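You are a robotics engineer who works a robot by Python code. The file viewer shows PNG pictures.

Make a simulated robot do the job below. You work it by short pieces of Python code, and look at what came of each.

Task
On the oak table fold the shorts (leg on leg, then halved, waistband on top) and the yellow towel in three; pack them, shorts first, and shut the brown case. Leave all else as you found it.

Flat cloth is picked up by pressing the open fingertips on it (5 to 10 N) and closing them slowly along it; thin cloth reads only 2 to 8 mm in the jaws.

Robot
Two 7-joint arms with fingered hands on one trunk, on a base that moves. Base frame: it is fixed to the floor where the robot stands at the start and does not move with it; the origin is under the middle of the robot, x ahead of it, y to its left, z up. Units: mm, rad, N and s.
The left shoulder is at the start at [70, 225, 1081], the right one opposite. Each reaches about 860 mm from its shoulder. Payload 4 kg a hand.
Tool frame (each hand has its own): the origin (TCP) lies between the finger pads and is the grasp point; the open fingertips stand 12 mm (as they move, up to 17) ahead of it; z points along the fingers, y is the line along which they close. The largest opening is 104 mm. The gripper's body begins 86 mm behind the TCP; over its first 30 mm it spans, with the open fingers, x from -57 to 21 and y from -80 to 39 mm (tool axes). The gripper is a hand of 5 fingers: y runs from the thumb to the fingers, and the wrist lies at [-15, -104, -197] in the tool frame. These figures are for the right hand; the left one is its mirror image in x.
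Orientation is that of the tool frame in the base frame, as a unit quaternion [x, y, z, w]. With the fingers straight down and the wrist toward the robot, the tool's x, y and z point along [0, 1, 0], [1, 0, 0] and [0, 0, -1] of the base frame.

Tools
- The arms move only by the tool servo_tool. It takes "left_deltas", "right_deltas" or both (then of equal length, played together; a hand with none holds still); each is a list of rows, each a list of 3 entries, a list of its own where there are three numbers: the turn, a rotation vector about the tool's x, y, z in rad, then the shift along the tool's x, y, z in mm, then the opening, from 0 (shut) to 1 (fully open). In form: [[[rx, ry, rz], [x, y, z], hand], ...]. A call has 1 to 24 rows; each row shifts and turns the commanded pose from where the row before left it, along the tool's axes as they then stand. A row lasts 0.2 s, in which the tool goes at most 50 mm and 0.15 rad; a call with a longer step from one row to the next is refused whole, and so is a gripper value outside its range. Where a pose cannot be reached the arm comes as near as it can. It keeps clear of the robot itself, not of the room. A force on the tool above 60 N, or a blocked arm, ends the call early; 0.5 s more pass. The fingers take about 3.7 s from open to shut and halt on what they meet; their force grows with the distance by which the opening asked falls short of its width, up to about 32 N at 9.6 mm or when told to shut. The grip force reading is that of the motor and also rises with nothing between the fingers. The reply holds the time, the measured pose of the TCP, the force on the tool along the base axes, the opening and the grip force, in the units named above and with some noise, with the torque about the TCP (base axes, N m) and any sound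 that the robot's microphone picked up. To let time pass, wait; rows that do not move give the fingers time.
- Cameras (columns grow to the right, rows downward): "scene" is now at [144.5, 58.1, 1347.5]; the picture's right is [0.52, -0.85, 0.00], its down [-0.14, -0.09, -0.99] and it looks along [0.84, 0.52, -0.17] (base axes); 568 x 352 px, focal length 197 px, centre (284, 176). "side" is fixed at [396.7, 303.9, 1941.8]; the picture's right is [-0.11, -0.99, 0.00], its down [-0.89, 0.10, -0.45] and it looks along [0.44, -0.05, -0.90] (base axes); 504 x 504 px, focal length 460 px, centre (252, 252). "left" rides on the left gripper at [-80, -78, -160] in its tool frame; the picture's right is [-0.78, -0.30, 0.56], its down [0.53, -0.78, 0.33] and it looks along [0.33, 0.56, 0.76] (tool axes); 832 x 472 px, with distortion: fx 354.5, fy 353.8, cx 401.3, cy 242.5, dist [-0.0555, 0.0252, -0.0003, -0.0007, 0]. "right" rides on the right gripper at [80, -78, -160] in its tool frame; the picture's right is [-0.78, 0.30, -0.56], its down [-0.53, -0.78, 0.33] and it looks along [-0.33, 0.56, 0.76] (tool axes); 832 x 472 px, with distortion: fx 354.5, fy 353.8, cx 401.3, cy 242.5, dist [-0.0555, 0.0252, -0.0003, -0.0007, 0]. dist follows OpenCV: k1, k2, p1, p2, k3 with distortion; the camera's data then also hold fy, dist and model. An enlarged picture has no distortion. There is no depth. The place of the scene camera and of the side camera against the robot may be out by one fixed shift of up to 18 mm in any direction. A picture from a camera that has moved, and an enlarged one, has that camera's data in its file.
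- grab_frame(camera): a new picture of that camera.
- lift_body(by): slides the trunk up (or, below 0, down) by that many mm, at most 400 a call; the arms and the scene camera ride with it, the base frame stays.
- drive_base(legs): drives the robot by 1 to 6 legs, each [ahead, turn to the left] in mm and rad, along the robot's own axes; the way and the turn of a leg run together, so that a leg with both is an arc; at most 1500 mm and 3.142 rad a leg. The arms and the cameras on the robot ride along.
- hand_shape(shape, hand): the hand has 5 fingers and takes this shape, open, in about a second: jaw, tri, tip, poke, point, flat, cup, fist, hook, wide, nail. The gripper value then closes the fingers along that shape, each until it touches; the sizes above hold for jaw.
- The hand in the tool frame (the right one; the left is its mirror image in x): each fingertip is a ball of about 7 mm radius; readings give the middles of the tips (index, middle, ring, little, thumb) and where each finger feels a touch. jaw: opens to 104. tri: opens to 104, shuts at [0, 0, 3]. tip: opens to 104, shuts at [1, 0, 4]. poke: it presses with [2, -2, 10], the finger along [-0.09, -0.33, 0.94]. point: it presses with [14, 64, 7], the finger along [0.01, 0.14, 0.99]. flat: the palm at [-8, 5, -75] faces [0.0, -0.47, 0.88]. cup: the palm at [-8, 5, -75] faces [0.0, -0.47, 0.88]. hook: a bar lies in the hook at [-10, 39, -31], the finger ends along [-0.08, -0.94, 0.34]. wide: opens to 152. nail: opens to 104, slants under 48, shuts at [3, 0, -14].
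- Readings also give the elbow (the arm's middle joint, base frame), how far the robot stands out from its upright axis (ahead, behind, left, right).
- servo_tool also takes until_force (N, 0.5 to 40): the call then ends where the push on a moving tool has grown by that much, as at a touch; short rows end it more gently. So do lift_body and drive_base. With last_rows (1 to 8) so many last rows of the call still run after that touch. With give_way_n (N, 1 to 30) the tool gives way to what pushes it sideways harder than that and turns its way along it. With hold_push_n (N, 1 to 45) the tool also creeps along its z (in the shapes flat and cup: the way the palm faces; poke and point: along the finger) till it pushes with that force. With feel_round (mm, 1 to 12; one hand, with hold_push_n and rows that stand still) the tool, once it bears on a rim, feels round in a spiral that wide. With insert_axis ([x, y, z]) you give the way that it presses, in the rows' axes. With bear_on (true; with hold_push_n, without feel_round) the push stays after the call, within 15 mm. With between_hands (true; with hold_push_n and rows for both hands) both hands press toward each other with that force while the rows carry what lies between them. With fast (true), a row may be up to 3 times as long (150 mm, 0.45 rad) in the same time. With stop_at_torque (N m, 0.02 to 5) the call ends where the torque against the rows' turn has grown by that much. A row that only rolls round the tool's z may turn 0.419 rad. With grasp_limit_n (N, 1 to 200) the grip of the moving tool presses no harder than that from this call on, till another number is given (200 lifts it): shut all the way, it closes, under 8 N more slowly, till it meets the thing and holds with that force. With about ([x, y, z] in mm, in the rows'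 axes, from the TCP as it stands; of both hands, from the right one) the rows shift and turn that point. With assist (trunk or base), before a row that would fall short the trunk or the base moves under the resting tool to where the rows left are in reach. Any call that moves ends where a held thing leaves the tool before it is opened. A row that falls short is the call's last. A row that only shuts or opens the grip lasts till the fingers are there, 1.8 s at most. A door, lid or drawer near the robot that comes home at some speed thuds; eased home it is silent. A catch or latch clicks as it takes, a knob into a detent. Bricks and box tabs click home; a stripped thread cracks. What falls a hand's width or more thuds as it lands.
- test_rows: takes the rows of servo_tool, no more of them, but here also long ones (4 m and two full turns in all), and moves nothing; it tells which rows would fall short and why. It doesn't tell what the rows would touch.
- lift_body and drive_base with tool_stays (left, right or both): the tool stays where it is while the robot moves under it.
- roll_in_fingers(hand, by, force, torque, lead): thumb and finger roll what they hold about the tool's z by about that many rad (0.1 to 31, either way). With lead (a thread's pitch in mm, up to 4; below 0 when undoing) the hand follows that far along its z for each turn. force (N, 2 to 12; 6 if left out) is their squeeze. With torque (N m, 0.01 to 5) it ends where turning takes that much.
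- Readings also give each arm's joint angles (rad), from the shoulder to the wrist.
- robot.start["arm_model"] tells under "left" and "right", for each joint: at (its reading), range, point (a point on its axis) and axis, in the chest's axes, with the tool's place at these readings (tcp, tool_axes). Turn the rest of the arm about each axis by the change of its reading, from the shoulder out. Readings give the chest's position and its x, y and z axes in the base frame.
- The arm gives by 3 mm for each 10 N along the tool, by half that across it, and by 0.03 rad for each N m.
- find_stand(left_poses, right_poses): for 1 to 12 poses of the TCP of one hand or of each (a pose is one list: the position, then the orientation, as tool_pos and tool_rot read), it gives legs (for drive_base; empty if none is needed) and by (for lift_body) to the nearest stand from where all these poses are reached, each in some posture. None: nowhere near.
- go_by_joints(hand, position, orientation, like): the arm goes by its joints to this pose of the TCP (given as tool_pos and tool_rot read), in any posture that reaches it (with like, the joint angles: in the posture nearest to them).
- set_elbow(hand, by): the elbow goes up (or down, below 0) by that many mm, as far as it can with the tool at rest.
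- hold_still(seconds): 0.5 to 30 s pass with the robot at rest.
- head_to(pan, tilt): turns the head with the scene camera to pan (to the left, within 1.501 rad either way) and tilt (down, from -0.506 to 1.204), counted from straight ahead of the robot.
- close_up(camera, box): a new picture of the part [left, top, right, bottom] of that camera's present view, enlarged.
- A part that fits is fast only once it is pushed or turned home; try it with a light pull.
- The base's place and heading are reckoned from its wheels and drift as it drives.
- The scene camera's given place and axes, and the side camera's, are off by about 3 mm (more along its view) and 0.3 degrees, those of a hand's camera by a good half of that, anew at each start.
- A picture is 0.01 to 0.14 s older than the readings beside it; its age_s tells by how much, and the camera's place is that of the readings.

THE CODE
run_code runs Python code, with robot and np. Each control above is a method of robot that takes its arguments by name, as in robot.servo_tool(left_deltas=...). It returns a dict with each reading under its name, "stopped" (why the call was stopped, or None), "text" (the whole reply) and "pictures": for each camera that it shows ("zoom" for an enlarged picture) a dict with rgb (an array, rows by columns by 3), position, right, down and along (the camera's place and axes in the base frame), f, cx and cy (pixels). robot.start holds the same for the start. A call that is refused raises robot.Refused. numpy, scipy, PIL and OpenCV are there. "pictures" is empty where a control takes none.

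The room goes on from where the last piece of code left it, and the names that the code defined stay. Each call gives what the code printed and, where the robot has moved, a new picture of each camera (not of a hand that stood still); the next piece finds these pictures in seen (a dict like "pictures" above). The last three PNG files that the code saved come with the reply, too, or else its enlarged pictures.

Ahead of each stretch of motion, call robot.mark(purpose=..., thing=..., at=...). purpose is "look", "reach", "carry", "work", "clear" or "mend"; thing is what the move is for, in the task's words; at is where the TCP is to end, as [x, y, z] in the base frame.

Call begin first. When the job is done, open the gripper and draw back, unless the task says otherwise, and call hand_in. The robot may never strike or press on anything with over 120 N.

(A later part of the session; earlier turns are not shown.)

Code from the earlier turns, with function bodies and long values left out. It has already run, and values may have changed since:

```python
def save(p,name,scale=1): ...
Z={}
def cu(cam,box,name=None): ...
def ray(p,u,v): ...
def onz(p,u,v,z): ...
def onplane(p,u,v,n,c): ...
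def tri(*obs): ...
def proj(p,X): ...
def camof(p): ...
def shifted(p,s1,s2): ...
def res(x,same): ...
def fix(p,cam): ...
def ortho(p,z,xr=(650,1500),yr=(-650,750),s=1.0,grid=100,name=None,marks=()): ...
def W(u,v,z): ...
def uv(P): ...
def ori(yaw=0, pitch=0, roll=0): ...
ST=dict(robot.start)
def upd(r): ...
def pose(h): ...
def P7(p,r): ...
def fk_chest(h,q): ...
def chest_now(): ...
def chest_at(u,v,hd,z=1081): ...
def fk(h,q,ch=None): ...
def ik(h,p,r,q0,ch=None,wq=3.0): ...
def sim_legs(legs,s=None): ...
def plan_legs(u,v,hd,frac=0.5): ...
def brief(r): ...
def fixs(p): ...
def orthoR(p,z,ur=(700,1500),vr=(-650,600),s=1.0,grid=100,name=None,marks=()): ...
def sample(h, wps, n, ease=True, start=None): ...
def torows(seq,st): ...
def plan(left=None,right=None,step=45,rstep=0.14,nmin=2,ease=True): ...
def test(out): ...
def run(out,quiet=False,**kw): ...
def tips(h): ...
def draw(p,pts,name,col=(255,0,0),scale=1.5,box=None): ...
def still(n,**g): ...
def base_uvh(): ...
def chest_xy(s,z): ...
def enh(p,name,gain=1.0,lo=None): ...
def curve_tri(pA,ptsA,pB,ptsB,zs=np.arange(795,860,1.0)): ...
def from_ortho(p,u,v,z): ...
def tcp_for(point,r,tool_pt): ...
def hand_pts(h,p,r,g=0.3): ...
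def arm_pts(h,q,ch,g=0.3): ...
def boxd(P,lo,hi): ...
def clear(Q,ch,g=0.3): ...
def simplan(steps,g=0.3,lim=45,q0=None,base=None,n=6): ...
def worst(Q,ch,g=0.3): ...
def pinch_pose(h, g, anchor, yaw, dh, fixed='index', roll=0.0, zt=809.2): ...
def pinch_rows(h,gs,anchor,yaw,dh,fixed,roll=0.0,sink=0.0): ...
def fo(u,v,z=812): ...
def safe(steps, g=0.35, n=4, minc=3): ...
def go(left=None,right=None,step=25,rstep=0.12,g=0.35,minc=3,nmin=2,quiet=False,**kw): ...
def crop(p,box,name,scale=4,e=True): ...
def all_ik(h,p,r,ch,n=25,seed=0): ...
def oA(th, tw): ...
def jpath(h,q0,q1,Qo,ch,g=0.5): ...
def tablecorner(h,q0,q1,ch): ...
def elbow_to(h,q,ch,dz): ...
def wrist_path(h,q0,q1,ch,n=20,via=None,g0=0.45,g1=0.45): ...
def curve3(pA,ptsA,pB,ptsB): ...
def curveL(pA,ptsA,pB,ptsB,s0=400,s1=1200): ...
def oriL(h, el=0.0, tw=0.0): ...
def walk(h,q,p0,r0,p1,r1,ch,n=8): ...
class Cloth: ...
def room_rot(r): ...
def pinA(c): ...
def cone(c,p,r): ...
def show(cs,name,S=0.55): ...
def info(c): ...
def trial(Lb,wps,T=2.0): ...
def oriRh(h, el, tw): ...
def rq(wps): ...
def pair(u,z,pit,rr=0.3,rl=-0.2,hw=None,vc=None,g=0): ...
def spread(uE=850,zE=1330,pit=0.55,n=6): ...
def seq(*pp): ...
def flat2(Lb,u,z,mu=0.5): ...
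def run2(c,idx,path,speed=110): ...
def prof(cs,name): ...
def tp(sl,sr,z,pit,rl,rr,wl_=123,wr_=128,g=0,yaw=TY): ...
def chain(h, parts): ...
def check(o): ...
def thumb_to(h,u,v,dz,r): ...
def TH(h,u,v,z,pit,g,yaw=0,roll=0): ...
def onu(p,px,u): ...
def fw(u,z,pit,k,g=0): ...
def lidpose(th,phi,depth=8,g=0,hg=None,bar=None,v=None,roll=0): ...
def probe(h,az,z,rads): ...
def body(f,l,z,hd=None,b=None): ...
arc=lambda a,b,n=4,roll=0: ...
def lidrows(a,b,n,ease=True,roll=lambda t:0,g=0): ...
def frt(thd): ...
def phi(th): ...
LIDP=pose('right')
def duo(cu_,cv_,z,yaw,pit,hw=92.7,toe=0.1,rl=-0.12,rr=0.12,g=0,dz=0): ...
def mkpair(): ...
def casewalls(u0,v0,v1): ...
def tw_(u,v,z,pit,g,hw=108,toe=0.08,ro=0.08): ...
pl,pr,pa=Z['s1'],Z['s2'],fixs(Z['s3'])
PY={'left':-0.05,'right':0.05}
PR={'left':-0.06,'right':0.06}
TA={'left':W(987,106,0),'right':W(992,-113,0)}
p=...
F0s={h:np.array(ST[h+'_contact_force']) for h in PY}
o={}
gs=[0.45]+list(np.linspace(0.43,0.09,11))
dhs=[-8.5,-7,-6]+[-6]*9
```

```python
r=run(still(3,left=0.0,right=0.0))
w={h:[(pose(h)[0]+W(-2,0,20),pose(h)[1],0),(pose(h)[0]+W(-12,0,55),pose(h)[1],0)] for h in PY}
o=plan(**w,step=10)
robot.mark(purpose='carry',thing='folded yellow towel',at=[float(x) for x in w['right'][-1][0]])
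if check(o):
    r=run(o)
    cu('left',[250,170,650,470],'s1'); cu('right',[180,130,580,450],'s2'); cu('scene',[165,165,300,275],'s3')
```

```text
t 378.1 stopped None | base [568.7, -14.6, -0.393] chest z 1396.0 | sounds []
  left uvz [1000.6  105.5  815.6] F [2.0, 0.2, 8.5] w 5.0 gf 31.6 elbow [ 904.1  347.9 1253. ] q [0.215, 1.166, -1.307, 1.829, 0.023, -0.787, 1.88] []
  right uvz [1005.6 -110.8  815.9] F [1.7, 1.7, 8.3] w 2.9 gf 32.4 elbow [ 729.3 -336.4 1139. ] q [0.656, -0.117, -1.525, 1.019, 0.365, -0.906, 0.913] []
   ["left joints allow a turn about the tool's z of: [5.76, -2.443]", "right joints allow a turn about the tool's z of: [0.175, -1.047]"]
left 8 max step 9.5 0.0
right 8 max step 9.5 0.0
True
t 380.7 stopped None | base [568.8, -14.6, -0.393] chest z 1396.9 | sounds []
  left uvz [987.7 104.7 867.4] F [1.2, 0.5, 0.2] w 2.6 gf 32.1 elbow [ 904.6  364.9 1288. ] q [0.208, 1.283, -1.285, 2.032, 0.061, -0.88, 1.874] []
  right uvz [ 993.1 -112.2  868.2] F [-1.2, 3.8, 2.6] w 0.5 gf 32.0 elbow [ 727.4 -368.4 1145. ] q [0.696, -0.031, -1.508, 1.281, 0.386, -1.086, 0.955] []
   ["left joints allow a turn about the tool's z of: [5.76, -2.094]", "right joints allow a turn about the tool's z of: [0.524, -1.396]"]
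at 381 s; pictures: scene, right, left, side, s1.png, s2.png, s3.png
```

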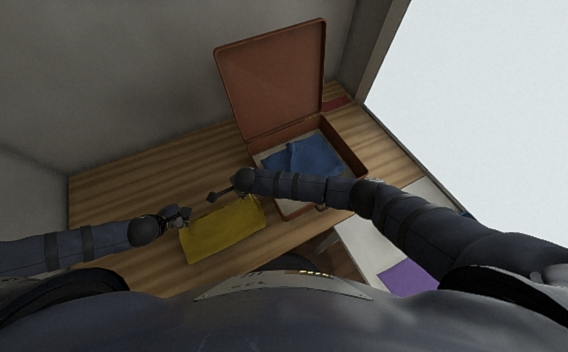

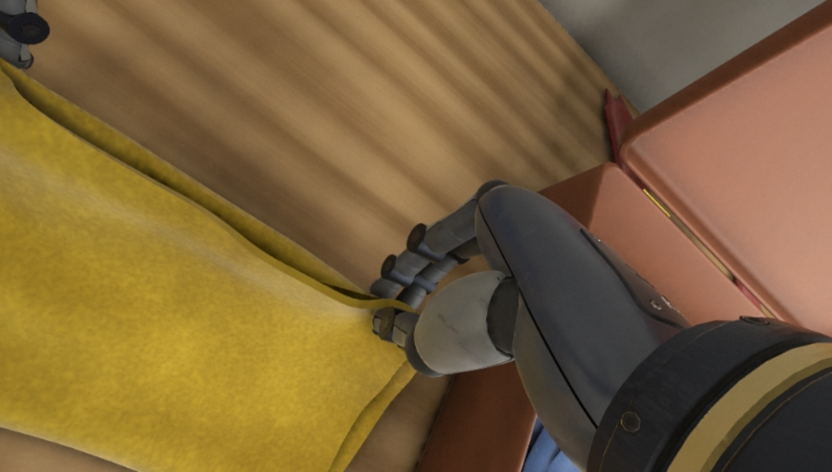

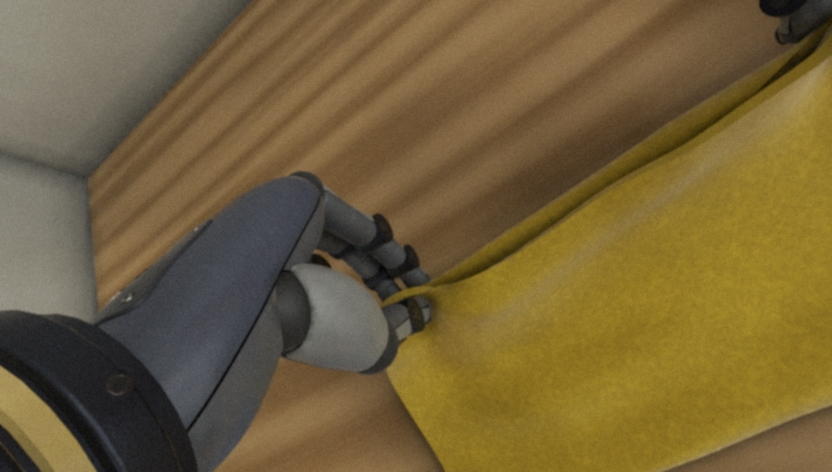

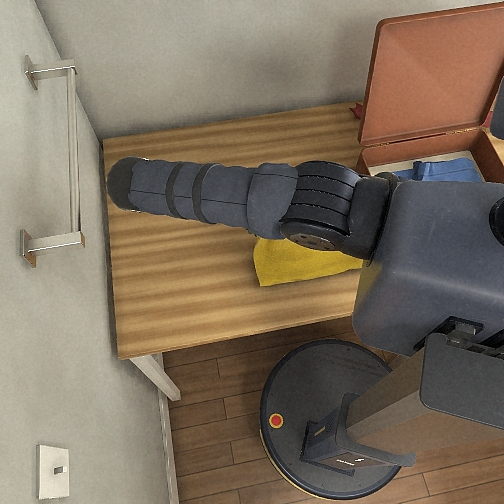

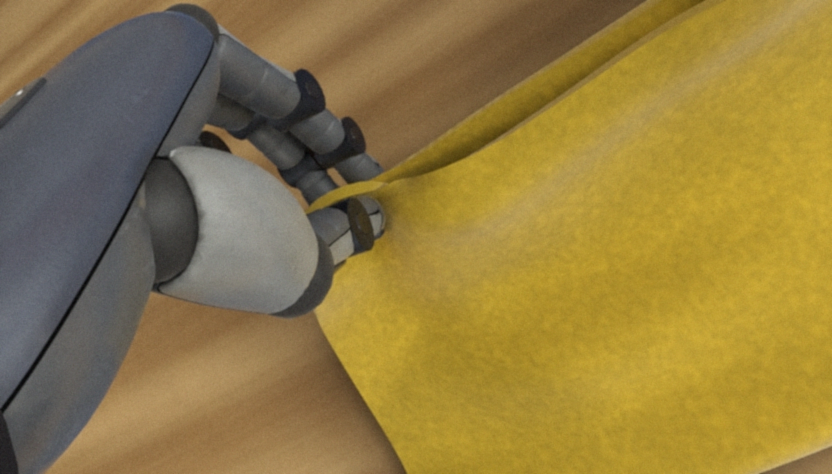

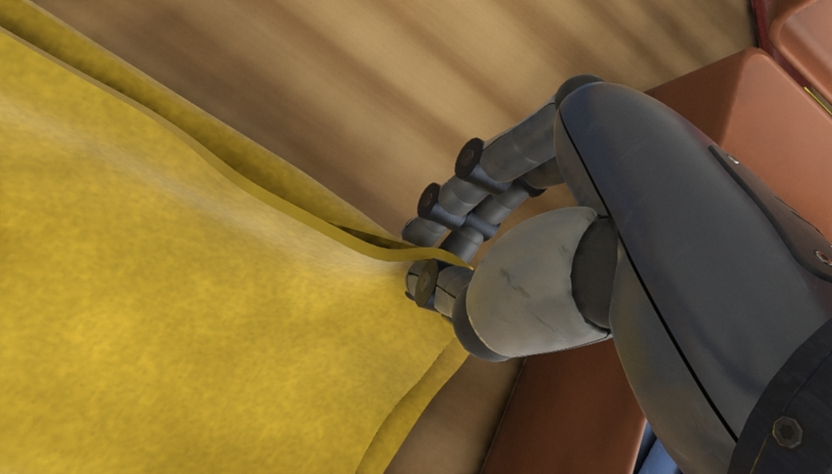

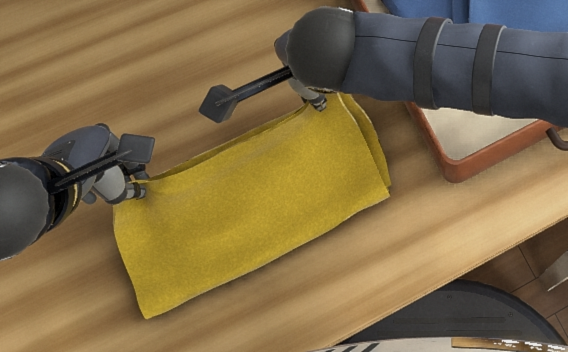

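```python
pl,pr,pa=Z['s1'],Z['s2'],fixs(Z['s3'])
for z in(812,835,860):
    print(z,'R',[uv(onz(pr,*px,z)).round(0)[:2].tolist() for px in[(45,0),(200,103),(300,168),(400,237)]],'L',[uv(onz(pl,*px,z)).round(0)[:2].tolist() for px in[(380,176),(500,96),(645,0)]],'S',[uv(onz(pa,*px,z)).round(0)[:2].tolist() for px in[(170,173),(230,138),(290,110)]])
print('near crease',[uv(onz(pa,*px,812)).round(0)[:2].tolist() for px in[(146,319),(260,265),(388,198)]])
for h in PY: print(h,ST[h+'_fingertips'])
```

```text
812 R [[1012.0, 63.0], [1011.0, -4.0], [1010.0, -55.0], [1008.0, -112.0]] L [[1010.0, 104.0], [1010.0, 40.0], [1011.0, -26.0]] S [[1012.0, 79.0], [1021.0, 1.0], [1020.0, -78.0]]
835 R [[1006.0, 53.0], [1004.0, -9.0], [1004.0, -54.0], [1002.0, -105.0]] L [[1003.0, 98.0], [1004.0, 40.0], [1004.0, -20.0]] S [[1002.0, 72.0], [1010.0, -3.0], [1010.0, -79.0]]
860 R [[999.0, 41.0], [998.0, -13.0], [997.0, -53.0], [996.0, -98.0]] L [[996.0, 90.0], [996.0, 40.0], [997.0, -13.0]] S [[991.0, 66.0], [999.0, -7.0], [999.0, -81.0]]
near crease [[868.0, 148.0], [863.0, 19.0], [864.0, -140.0]]
left [[-7.9, 12.2, 5.6], [9.1, 10.5, 3.8], [27.4, 2.6, 1.9], [43.5, 5.2, -12.2], [-3.5, -4.0, 1.6]]
right [[7.3, 8.3, 4.3], [-9.3, 7.8, 3.2], [-25.3, -3.5, -64.9], [-36.8, -6.0, -70.1], [-0.4, -8.1, 1.0]]
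at 381 s; pictures: none, as the robot has not moved
```

```python
a=cu('scene',[235,185,275,235],'s3'); b=cu('right',[300,270,480,472],'s2'); c=cu('left',[660,0,832,150],'s1')
```

```text
at 381 s; pictures: s3.png, s2.png, s1.png
```

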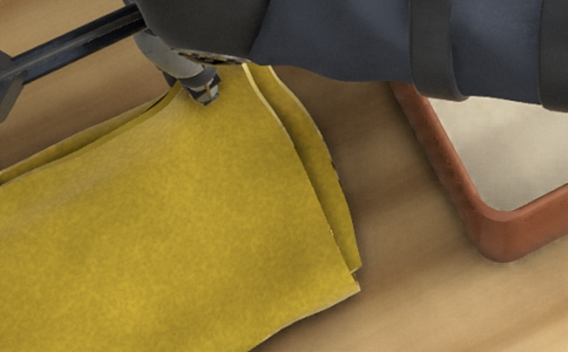

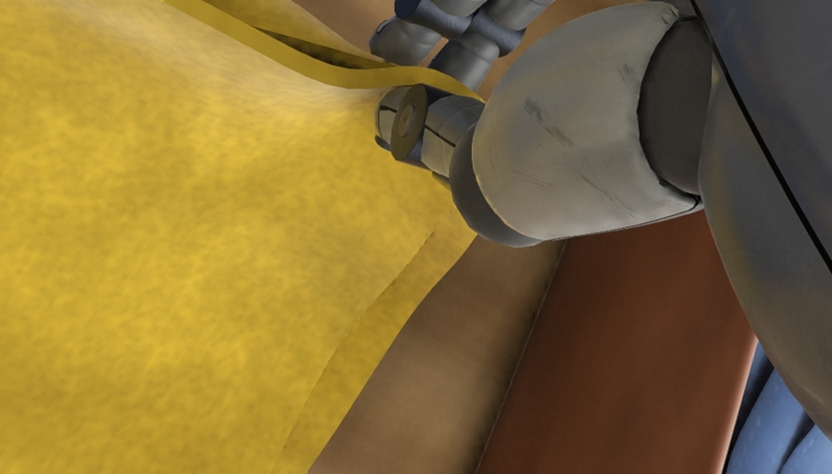

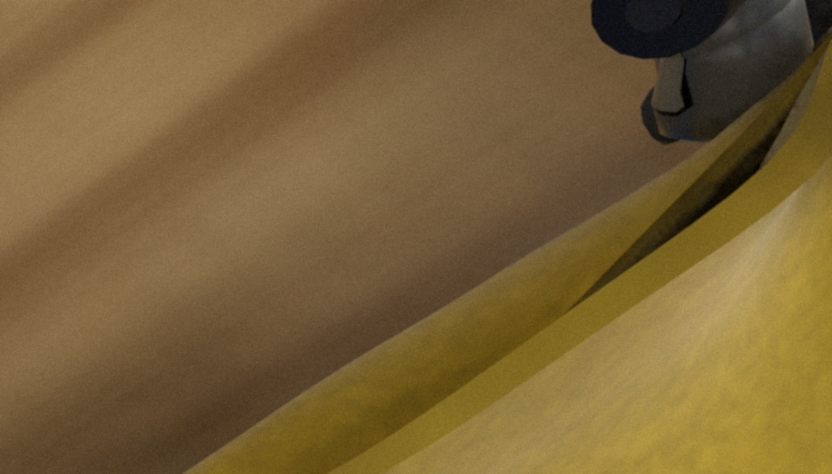

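```python
b=cu('right',[0,10,130,130],'s2'); a=cu('scene',[168,205,208,245],'s3'); c=cu('left',[360,240,500,360],'s1')
```

```text
at 381 s; pictures: s2.png, s3.png, s1.png
```

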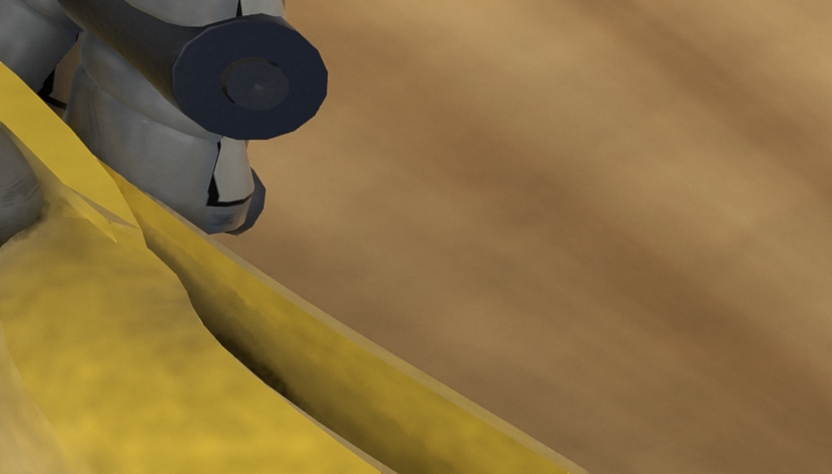

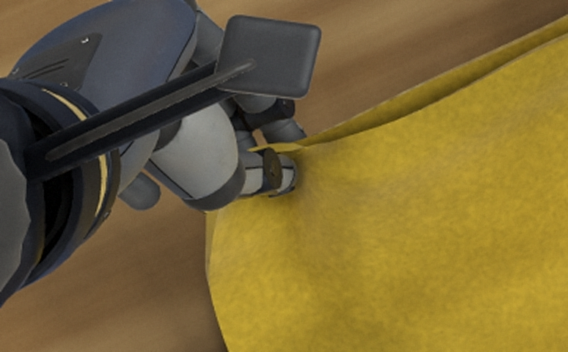

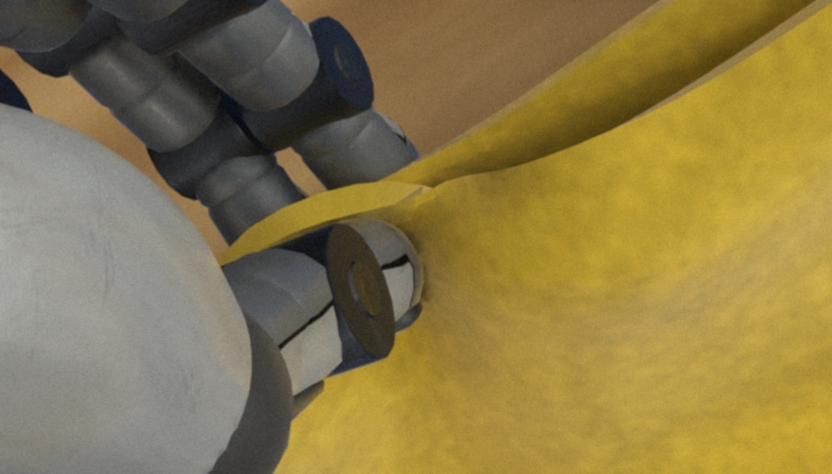

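```python
PT=mkpair()
up=seq(PT(965,-10,920,0.0,0.1),PT(945,-25,975,0.0,0.22))
robot.mark(purpose='carry',thing='folded yellow towel',at=[float(x) for x in up['right'][-1][0]])
r=go(**up,step=14,g=0.1)
if r: cu('right',[0,10,130,130],'s2'); cu('left',[660,0,832,150],'s1'); cu('scene',[150,165,300,285],'s3')
```

```text
centre [990.4  -3.8 867.8] yaw 0.025 spacing 217.0
servo base [ 565.3  -64.5 1396.9] -0.481 near: {'l:rail': 37, 'l:towel': 44, 'r:towel': 44, 'r:cleft': 44, 'arms': 33}
    left tcp [945.  84. 975.] elb [ 893.  381. 1321.] wr [ 839.  115. 1169.] err 0.0 q [ 0.12  1.39 -1.3   2.46 -0.26 -1.28  2.01]
    right tcp [ 945. -134.  975.] elb [ 689. -434. 1147.] wr [ 838. -163. 1170.] err 0.0 q [ 0.7   0.2  -1.5   1.88  0.15 -1.34  1.14]
t 383.4 stopped None | base [568.7, -14.6, -0.393] chest z 1396.7 | sounds []
  left uvz [944.6  84.  974.4] F [0.8, 0.0, -1.3] w 2.4 gf 31.9 elbow [ 895.   381.8 1322. ] q [0.098, 1.398, -1.285, 2.464, -0.265, -1.272, 2.011] []
  right uvz [ 944.4 -132.7  974.5] F [0.9, 2.4, 0.0] w 0.3 gf 32.4 elbow [ 693.4 -435.6 1148. ] q [0.707, 0.199, -1.52, 1.883, 0.157, -1.346, 1.15] []
   ["left joints allow a turn about the tool's z of: [1.222, -1.222]", "right joints allow a turn about the tool's z of: [0.873, -3.316]"]
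at 384 s; pictures: scene, right, left, side, s2.png, s1.png, s3.png
```

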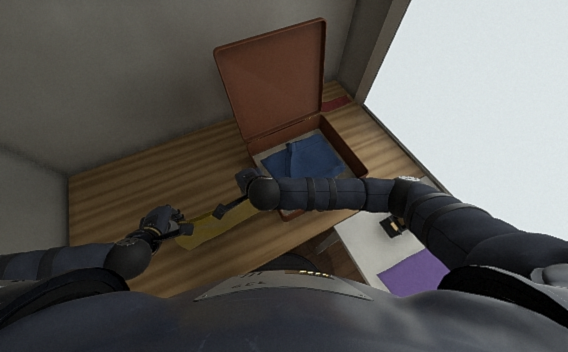

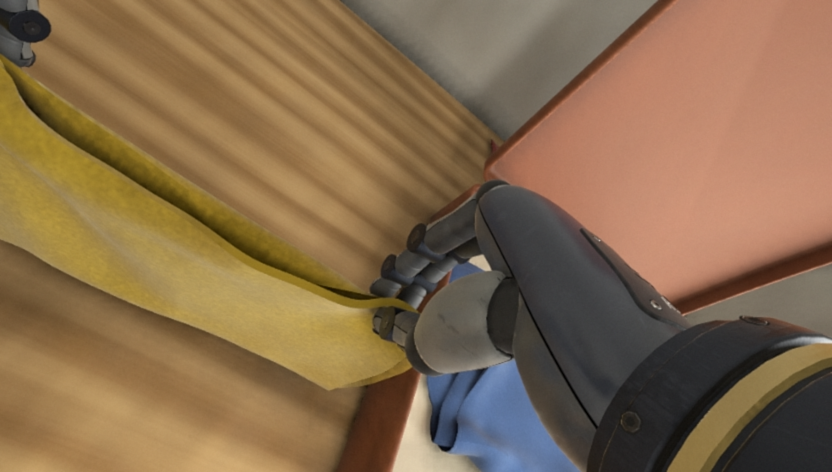

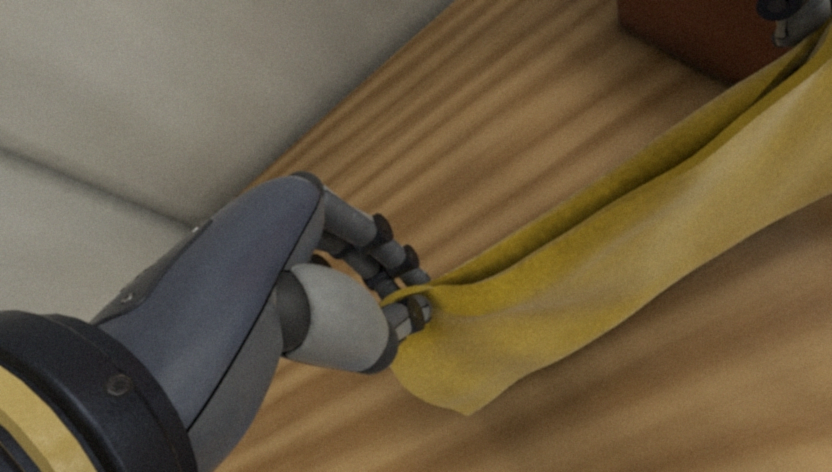

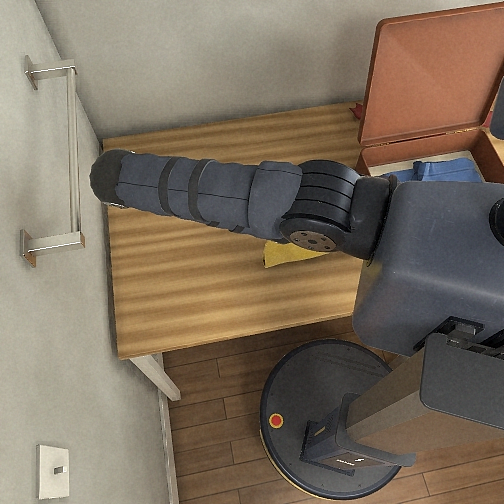

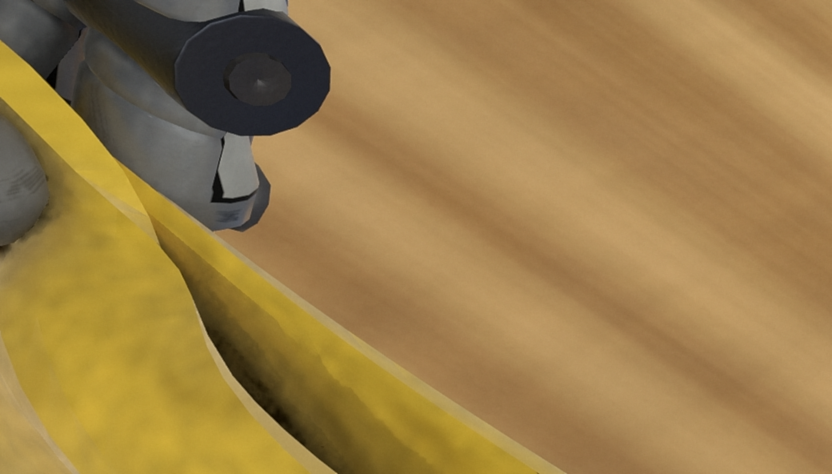

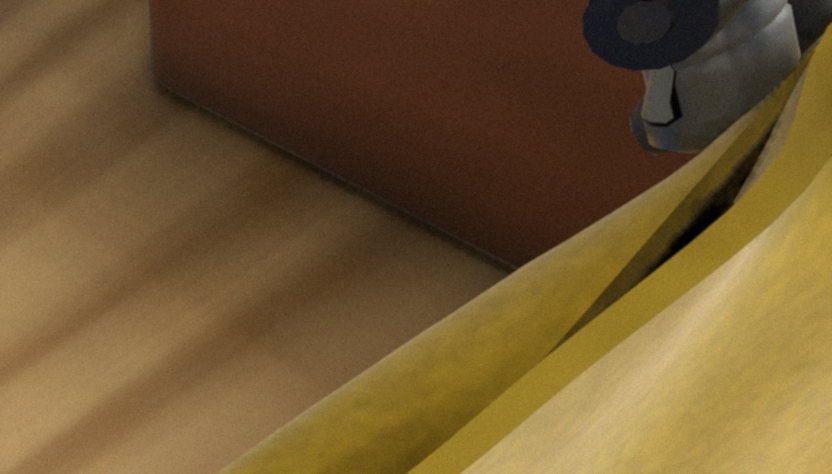

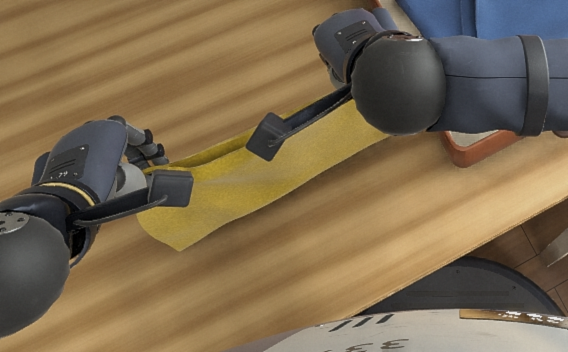

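```python
pl=robot.grab_frame(camera='left')['pictures']['left']; pr=robot.grab_frame(camera='right')['pictures']['right']; pa=fixs(Z['s3'])
X,e=tri((pl,468,415),(pa,180,251)); print('bottom left',uv(X),e)
for z in(815,825,835): print('bottom right',uv(onz(pr,328,390,z)).round(0))
VT=-396
B1=seq(PT(985,-35,1035,0,0.3),PT(1000,-100,1068,0,0.35),PT(970,-280,1068,0,0.4),PT(930,VT,1045,0,0.42),PT(922,VT,1005,0,0.4))
B2=seq(PT(935,VT,980,0,0.38),PT(975,VT,942,0,0.33),PT(1040,VT,885,0,0.28),PT(1076,VT,848,0,0.25))
ok=safe([('servo',B1),('servo',B2)],g=0.1,minc=2)
t=robot.test_rows(left_deltas=torows(B1['left']+B2['left'],pose('left')),right_deltas=torows(B1['right']+B2['right'],pose('right')))['text']; print(t[:700])
print(room_rot(B2['right'][-1][1]).as_matrix().round(2))
```

```text
bottom left [903.1 124.1 846.5] [1.5, 1.5]
bottom right [ 921. -169.  815.]
bottom right [ 919. -165.  825.]
bottom right [ 918. -162.  835.]
servo base [ 565.2  -64.5 1396.7] -0.481 near: {'l:rail': 41, 'arms': 26}
    left tcp [ 922. -288. 1005.] elb [ 848.   36. 1095.] wr [ 783. -256. 1177.] err 27.7 q [ 0.4   0.04 -1.22  1.82 -0.48 -1.89  1.45]
    right tcp [ 922. -504. 1005.] elb [ 500. -607. 1286.] wr [ 782. -534. 1178.] err 0.0 q [ 0.81  1.1  -1.34  1.86  0.71 -0.45  0.59]
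servo base [ 565.2  -64.5 1396.7] -0.481 near: {'l:cleft': 17, 'r:cright': 21, 'arms': 33}
    left tcp [1076. -288.  848.] elb [ 889.   36. 1114.] wr [ 965. -256. 1039.] err 0.0 q [ 0.51  0.09 -1.04  1.16 -0.2  -1.21  1.49]
    right tcp [1076. -504.  848.] elb [ 703. -496. 1204.] wr [ 964. -534. 1040.] err 0.1 q [ 0.91  0.35 -1.45  0.7   1.54 -0.37 -0.34]
left hand would fall short: row 1, 2, 3 (row 1: joint 4 at its end (1 is at the shoulder); short by 43.0 mm and 0.035 rad; the last pose is in reach with the trunk moved by -50.0 mm; with assist the robot looks for a place from which the rows are in reach)
left fingertips at the last pose, as now bent (base frame): [[1110.0, -200.0, 843.0], [1108.0, -183.0, 843.0], [1100.0, -165.0, 845.0], [1101.0, -148.0, 858.0], [1094.0, -195.0, 846.0]]
right fingertips at the last pose, as now bent (base frame): [[1123.0, -400.0, 847.0], [1126.0, -416.0, 846.0], [1112.0, -438.0, 913.0], [1111.0, -450.0, 918.0], [1109.0, -409.0, 848.0]]
[[-0.03  1.    0.04]
 [ 1.    0.03  0.06]
 [ 0.06  0.04 -1.  ]]
at 385 s; pictures: scene, side
```

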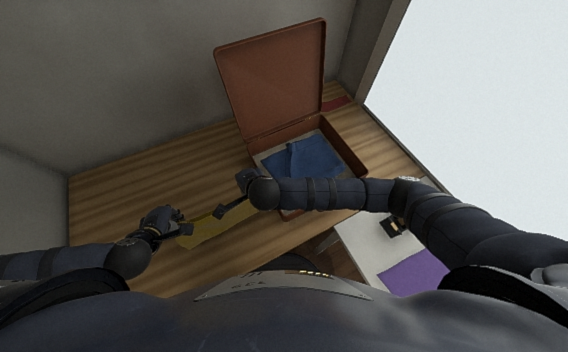

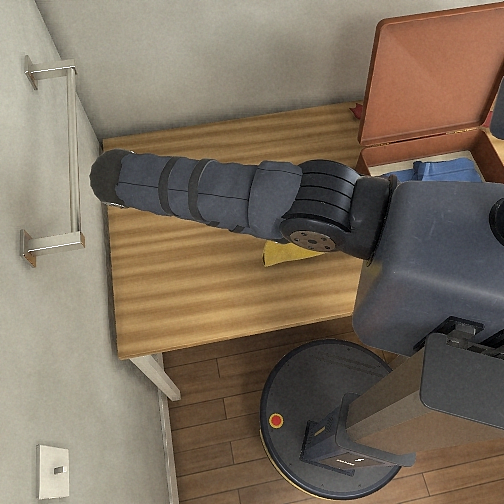

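```python
B1=seq(PT(1010,-30,1005,0,0.25),PT(1070,-65,1052,0,0.28),PT(1045,-210,1058,0,0.35),PT(975,-360,1045,0,0.4),PT(955,VT,1000,0,0.4))
B2=seq(PT(966,VT,972,0,0.38),PT(1000,VT,938,0,0.35),PT(1058,VT,882,0,0.28),PT(1088,VT,848,0,0.25))
ok=safe([('servo',B1),('servo',B2)],g=0.1,minc=2)
o=plan(**B1,step=22); o2={h:o[h]+torows(B2[h],B1[h][-1][:2]) for h in o}
print(len(o['left']))
t=robot.test_rows(left_deltas=torows(B1['left']+B2['left'],pose('left')),right_deltas=torows(B1['right']+B2['right'],pose('right')))['text']; print(t.split('\n')[0][:400])
if ok and 'every row' in t and check(o):
    robot.mark(purpose='carry',thing='folded yellow towel',at=[float(x) for x in B2['right'][-1][0]])
    r=run(o); cu('scene',[220,100,400,240],'s3')
```

```text
servo base [ 565.2  -64.5 1396.7] -0.481 near: {'l:rail': 40, 'arms': 33}
    left tcp [ 955. -288. 1000.] elb [ 922.   34. 1136.] wr [ 816. -256. 1172.] err 0.0 q [ 0.65  0.14 -1.39  1.79 -0.18 -1.89  1.68]
    right tcp [ 955. -504. 1000.] elb [ 528. -601. 1269.] wr [ 815. -534. 1173.] err 0.0 q [ 0.82  1.   -1.3   1.76  0.77 -0.48  0.51]
servo base [ 565.2  -64.5 1396.7] -0.481 near: {'l:cleft': 17, 'r:cright': 21, 'arms': 33}
    left tcp [1088. -288.  848.] elb [ 931.   33. 1143.] wr [ 977. -256. 1039.] err 0.0 q [ 0.67  0.15 -1.31  1.12 -0.01 -1.2   1.65]
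    right tcp [1088. -504.  848.] elb [ 715. -479. 1199.] wr [ 976. -534. 1040.] err 0.1 q [ 0.9   0.28 -1.35  0.59  1.56 -0.4  -0.45]
33
every row is in reach
left 33 max step 21.1 0.008
right 33 max step 21.2 0.008
True
t 392.8 stopped None | base [568.7, -14.6, -0.393] chest z 1395.8 | sounds []
  left uvz [ 955.2 -287.8  998.5] F [1.3, -1.5, 0.5] w 2.2 gf 32.3 elbow [ 923.6   34.  1133. ] q [0.639, 0.14, -1.389, 1.794, -0.19, -1.897, 1.669] []
  right uvz [ 953.9 -505.  1001.5] F [0.1, 3.3, 0.8] w 0.2 gf 32.0 elbow [ 525.3 -600.5 1267. ] q [0.799, 1.012, -1.274, 1.777, 0.771, -0.485, 0.497] []
   ["left joints allow a turn about the tool's z of: [2.094, -0.349]", "right joints allow a turn about the tool's z of: [2.793, -0.175]"]
at 393 s; pictures: scene, right, left, side, s3.png
```

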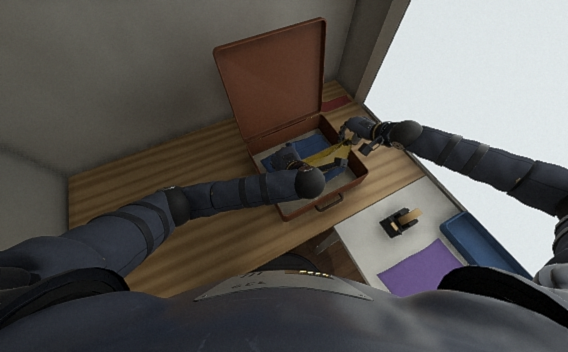

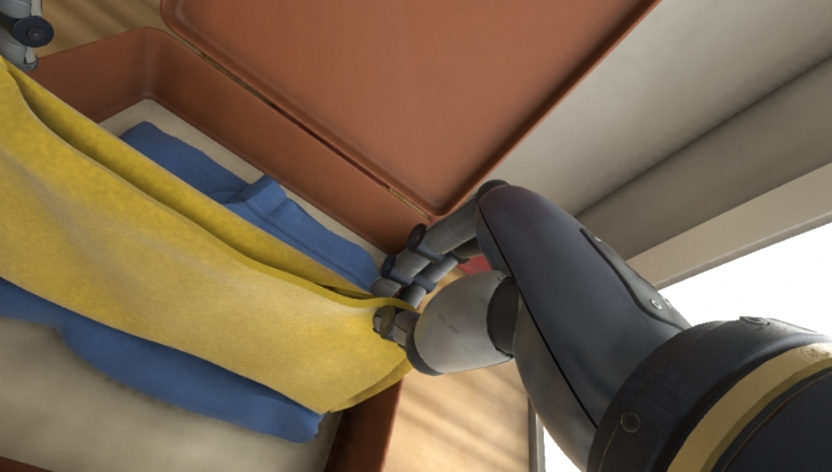

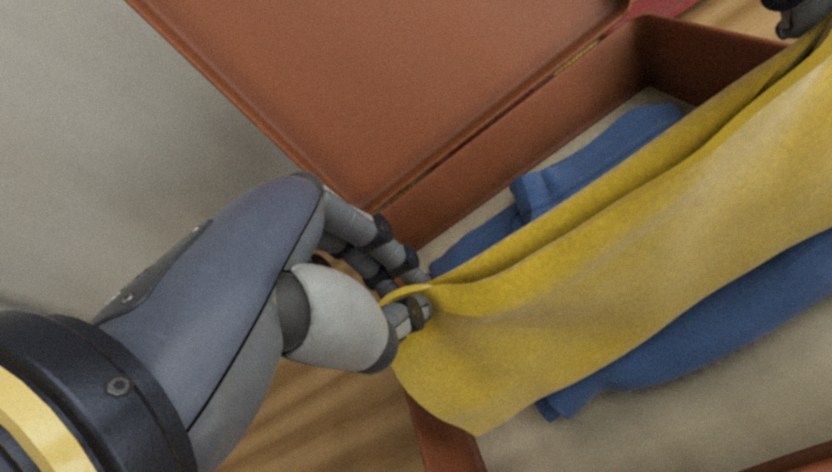

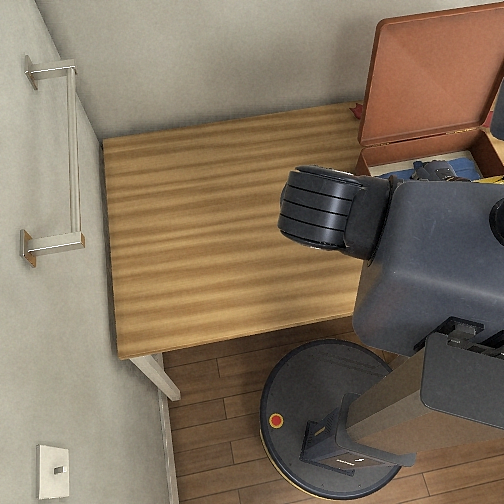

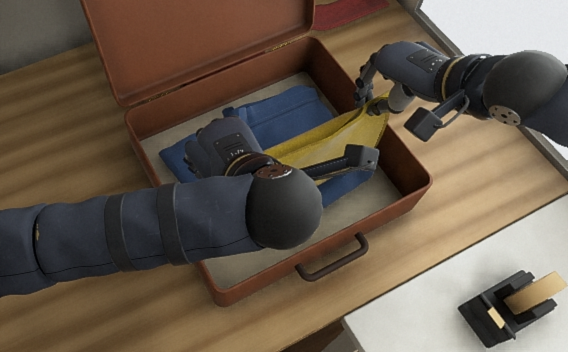

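```python
pl=seen['left']; pr=seen['right']
print([uv(onz(pl,478,436,z)).round(0) for z in(850,865)],[uv(onz(pr,320,415,z)).round(0) for z in(850,865)])
B2=seq(PT(975,VT,976,0,0.38),PT(1012,VT,936,0,0.34),PT(1064,VT,882,0,0.28),PT(1092,VT,850,0,0.24))
r=go(**B2,step=15,g=0.1,minc=2)
if r:
    a=cu('scene',[240,100,400,230],'s1'); orthoR(fixs(a),830,(820,1220),(-620,-180),2.0,50,'o1.png')
```

```text
[array([ 925., -241.,  850.]), array([ 921., -247.,  865.])] [array([ 936., -539.,  850.]), array([ 931., -534.,  865.])]
servo base [ 565.2  -64.5 1395.8] -0.481 near: {'l:cleft': 18, 'r:cright': 22, 'arms': 33}
    left tcp [1092. -288.  850.] elb [ 932.   33. 1143.] wr [ 983. -256. 1042.] err 0.0 q [ 0.68  0.15 -1.29  1.12  0.01 -1.19  1.63]
    right tcp [1092. -504.  850.] elb [ 720. -475. 1199.] wr [ 982. -534. 1043.] err 0.1 q [ 0.9   0.26 -1.31  0.57  1.54 -0.43 -0.46]
t 396.4 stopped None | base [568.7, -14.6, -0.393] chest z 1397.0 | sounds []
  left uvz [1092.6 -286.4  850.5] F [-0.4, -0.1, 0.7] w 2.2 gf 32.1 elbow [ 934.6   34.  1143. ] q [0.67, 0.157, -1.281, 1.133, -0.002, -1.204, 1.627] []
  right uvz [1091.9 -503.4  850.7] F [-0.4, 2.5, 3.3] w 0.2 gf 31.9 elbow [ 719.6 -480.1 1203. ] q [0.913, 0.279, -1.381, 0.592, 1.59, -0.401, -0.445] []
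   ["left joints allow a turn about the tool's z of: [1.222, -0.873]", "right joints allow a turn about the tool's z of: [0.0, 0.0]"]
at 396 s; pictures: scene, right, left, side, s1.png, o1.png
```

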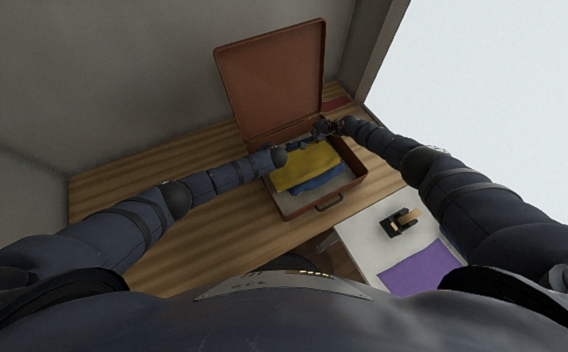

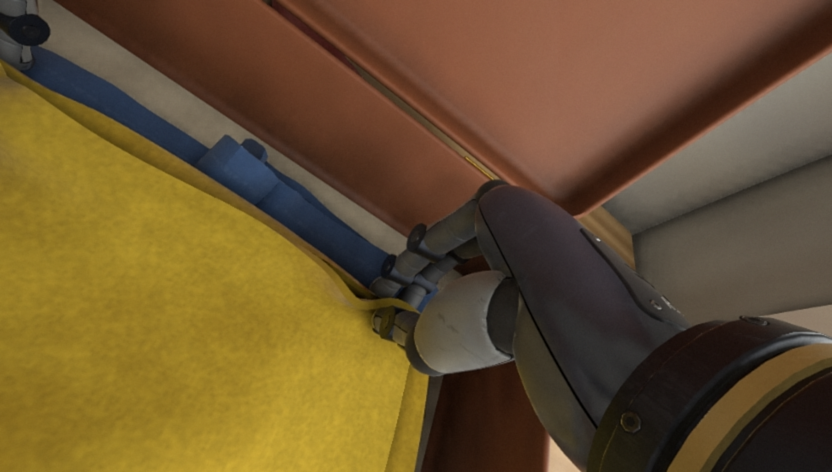

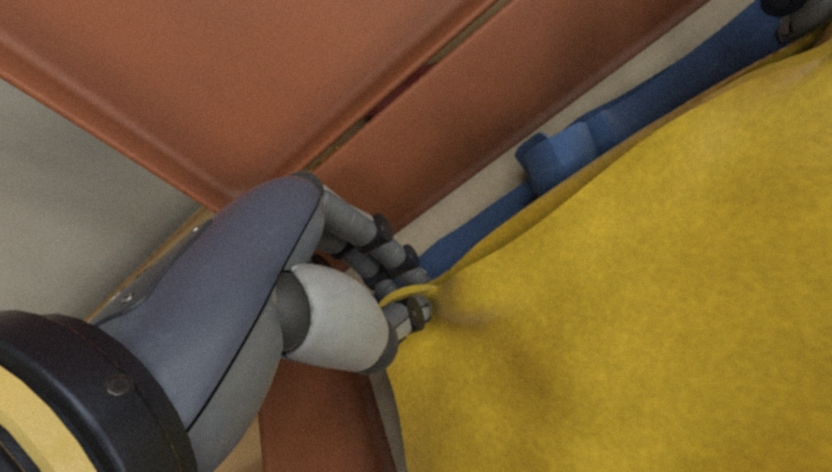

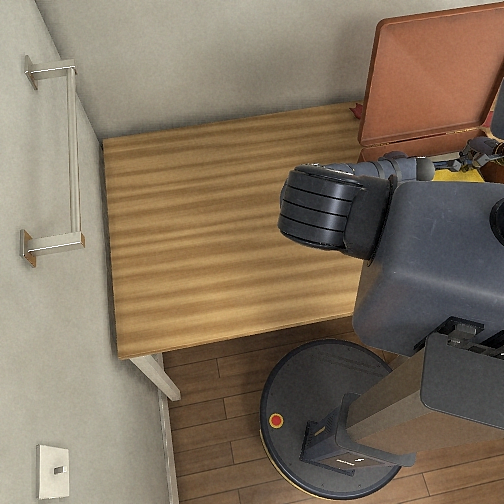

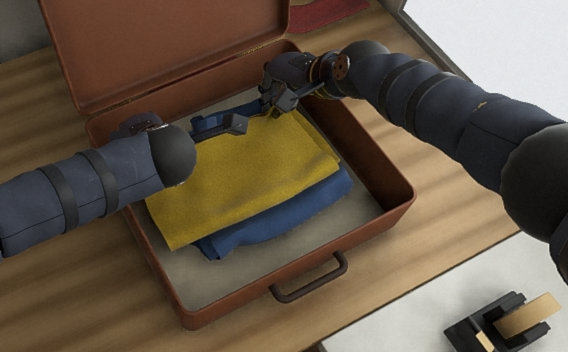

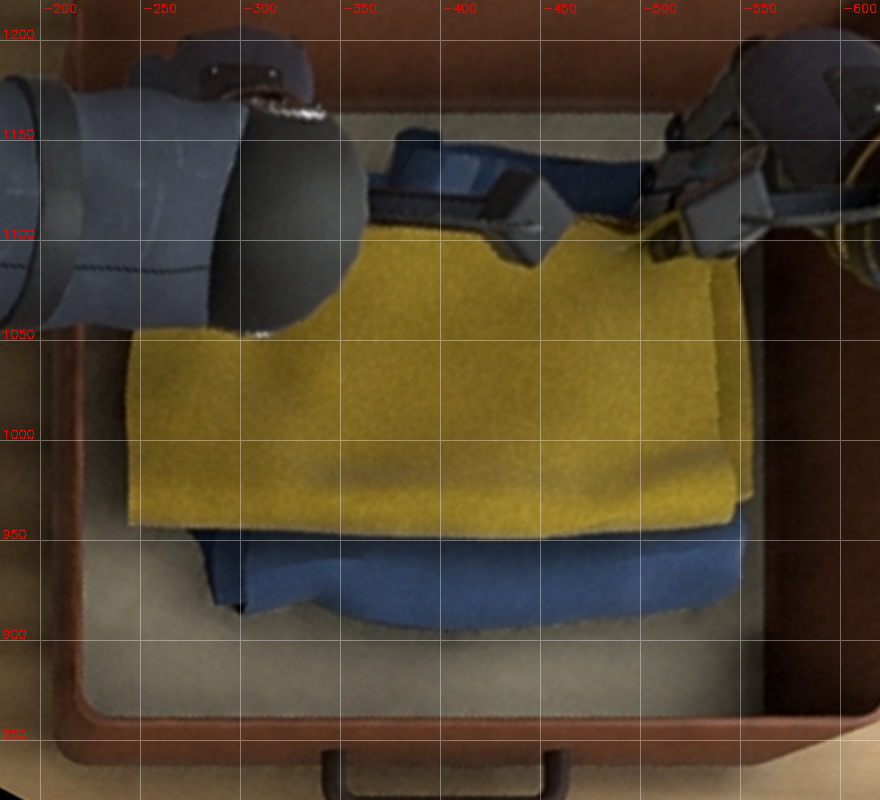

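```python
r1=PT(1102,VT,847,0,0.28,g=0.2); r2=PT(1112,VT,852,0,0.33,g=0.3); r3=PT(1108,VT,885,0,0.35,g=0.3); r4=PT(1075,VT+20,965,0,0.4,g=0.3)
ok=safe([('servo',seq(r1,r2,r3,r4))],g=0.3,minc=0)
o={h:chain(h,[([r1[i]],4,False),([r2[i],r3[i],r4[i]],9,True)]) for i,h in enumerate(('left','right'))}
robot.mark(purpose='clear',thing='folded yellow towel',at=[float(x) for x in r4[1][0]])
if ok and check(o):
    r=run(o)
    a=cu('scene',[240,100,400,230],'s1')
```

```text
servo base [ 565.2  -64.5 1397. ] -0.481 near: {'l:lid1': 38, 'r:lid1': 38, 'l:cleft': 18, 'r:cright': 22, 'l:cback': 29, 'r:cback': 29, 'arms': 33}
    left tcp [1075. -268.  965.] elb [ 954.   73. 1155.] wr [ 936. -236. 1137.] err 0.0 q [ 0.7   0.29 -1.29  1.6  -0.09 -1.56  1.62]
    right tcp [1075. -484.  965.] elb [ 643. -557. 1232.] wr [ 935. -514. 1138.] err 0.1 q [ 0.93  0.62 -1.33  1.3   0.9  -0.46  0.33]
left 13 max step 20.5 0.037
right 13 max step 20.5 0.037
True
t 400.1 stopped None | base [568.7, -14.6, -0.393] chest z 1397.1 | sounds []
  left uvz [1073.9 -268.6  964.7] F [1.7, 0.1, -0.4] w 30.7 gf 0.1 elbow [ 959.   72. 1157.] q [0.709, 0.293, -1.309, 1.611, -0.087, -1.574, 1.634] []
  right uvz [1076.6 -485.6  965.3] F [0.7, 0.5, 2.4] w 31.0 gf 0.0 elbow [ 650.1 -562.3 1246. ] q [0.99, 0.627, -1.442, 1.3, 0.911, -0.428, 0.403] []
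   ["left joints allow a turn about the tool's z of: [1.571, -1.047]", "right joints allow a turn about the tool's z of: [2.443, 0.0]"]
at 400 s; pictures: scene, right, left, side, s1.png
```

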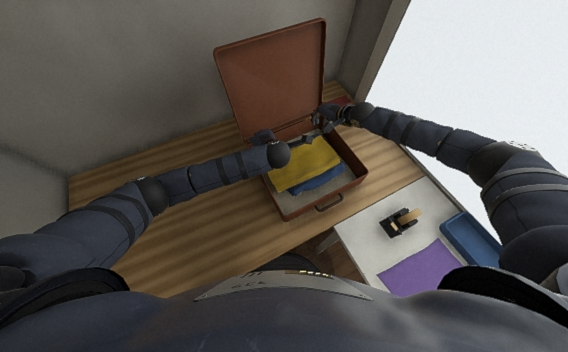

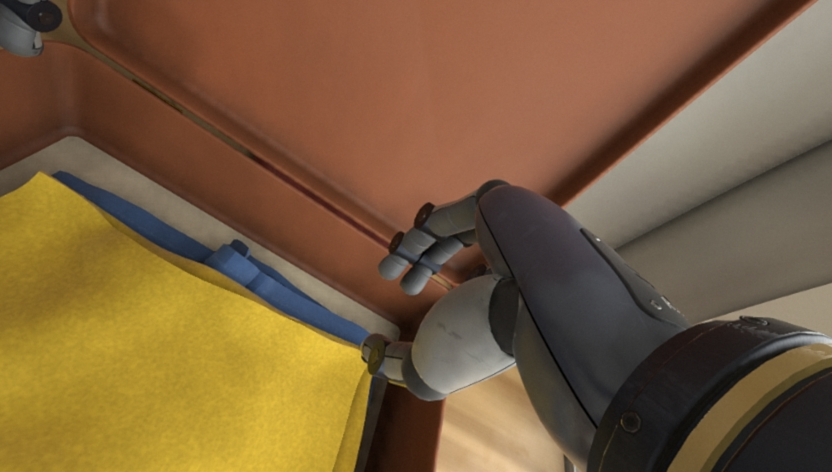

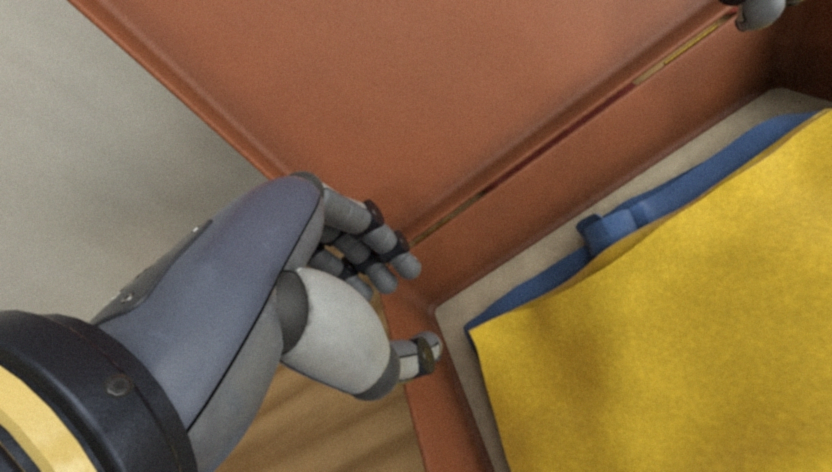

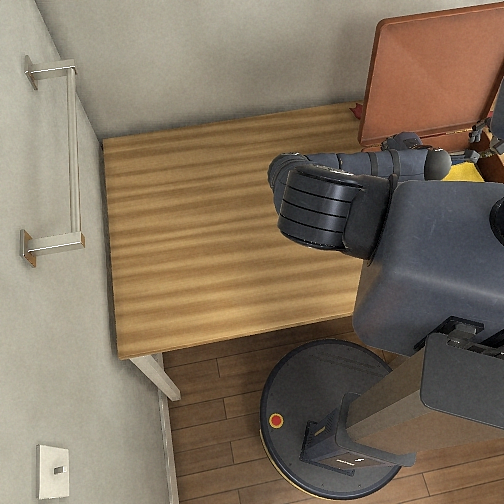

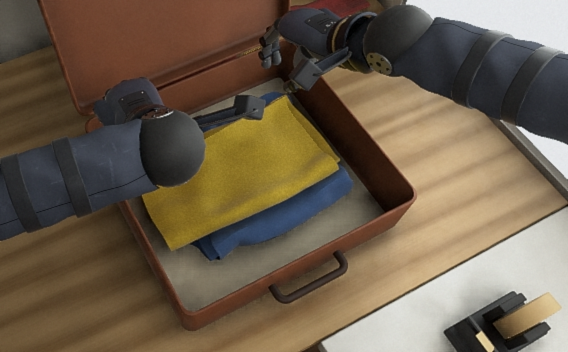

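```python
pl=seen['left']; pr=seen['right']; pa=fixs(Z['s1'])
print('far left',[uv(tri((pr,40,172),(pl,470,331))[0])],'far right',[uv(tri((pl,828,110),(pa,286,95))[0])],'waist crumple',uv(tri((pr,228,245),(pl,622,209))[0]))
print('near',[uv(onz(pa,*px,835)).round(0).tolist() for px in[(171,251),(337,170)]])
ok=safe([('drive',[0,1.04],'right')],g=0.3,n=6)
if ok:
    robot.mark(purpose='reach',thing='lid handle of the brown case',at=[float(x) for x in LIDP[0]])
    r=robot.drive_base(legs=[[0,1.04]],tool_stays='right'); upd(r); brief(r); print(base_uvh())
```

```text
far left [array([1110.7, -260.6,  845.8])] far right [array([1105.4, -533.8,  856.5])] waist crumple [1087.8 -393.4  916.2]
near [[956.0, -243.0, 835.0], [956.0, -538.0, 835.0]]
drive base [ 565.2  -64.5 1397.1] 0.559 near: {}
    left tcp [997. 269. 965.] elb [ 645.  342. 1157.] wr [ 900.  165. 1138.] err 0 q [ 0.71  0.29 -1.31  1.61 -0.09 -1.57  1.63]
    right tcp [1074. -485.  965.] elb [ 834. -535. 1432.] wr [ 936. -514. 1139.] err 0.7 q [ 1.07  1.91 -2.32  1.77 -1.17 -0.51  3.  ]
t 404.8 stopped None | base [574.1, -14.9, 0.065] chest z 1395.7 | sounds []
  left uvz [1111.7  -21.1  964.9] F [0.3, 1.1, 0.5] w 30.7 gf 0.1 elbow [ 857.8  232.5 1156. ] q [0.714, 0.297, -1.312, 1.616, -0.08, -1.578, 1.637] []
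  right uvz [1073.1 -488.7  965.8] F [0.3, 1.8, 2.2] w 31.0 gf 0.0 elbow [ 682.6 -603.3 1300. ] q [0.436, 1.281, -1.035, 1.682, 0.414, -0.33, 1.044] []
   ['cut short: leg 1']
(np.float64(570.6), np.float64(-65.3), -0.022999999999999993)
at 405 s; pictures: scene, right, left, side
```

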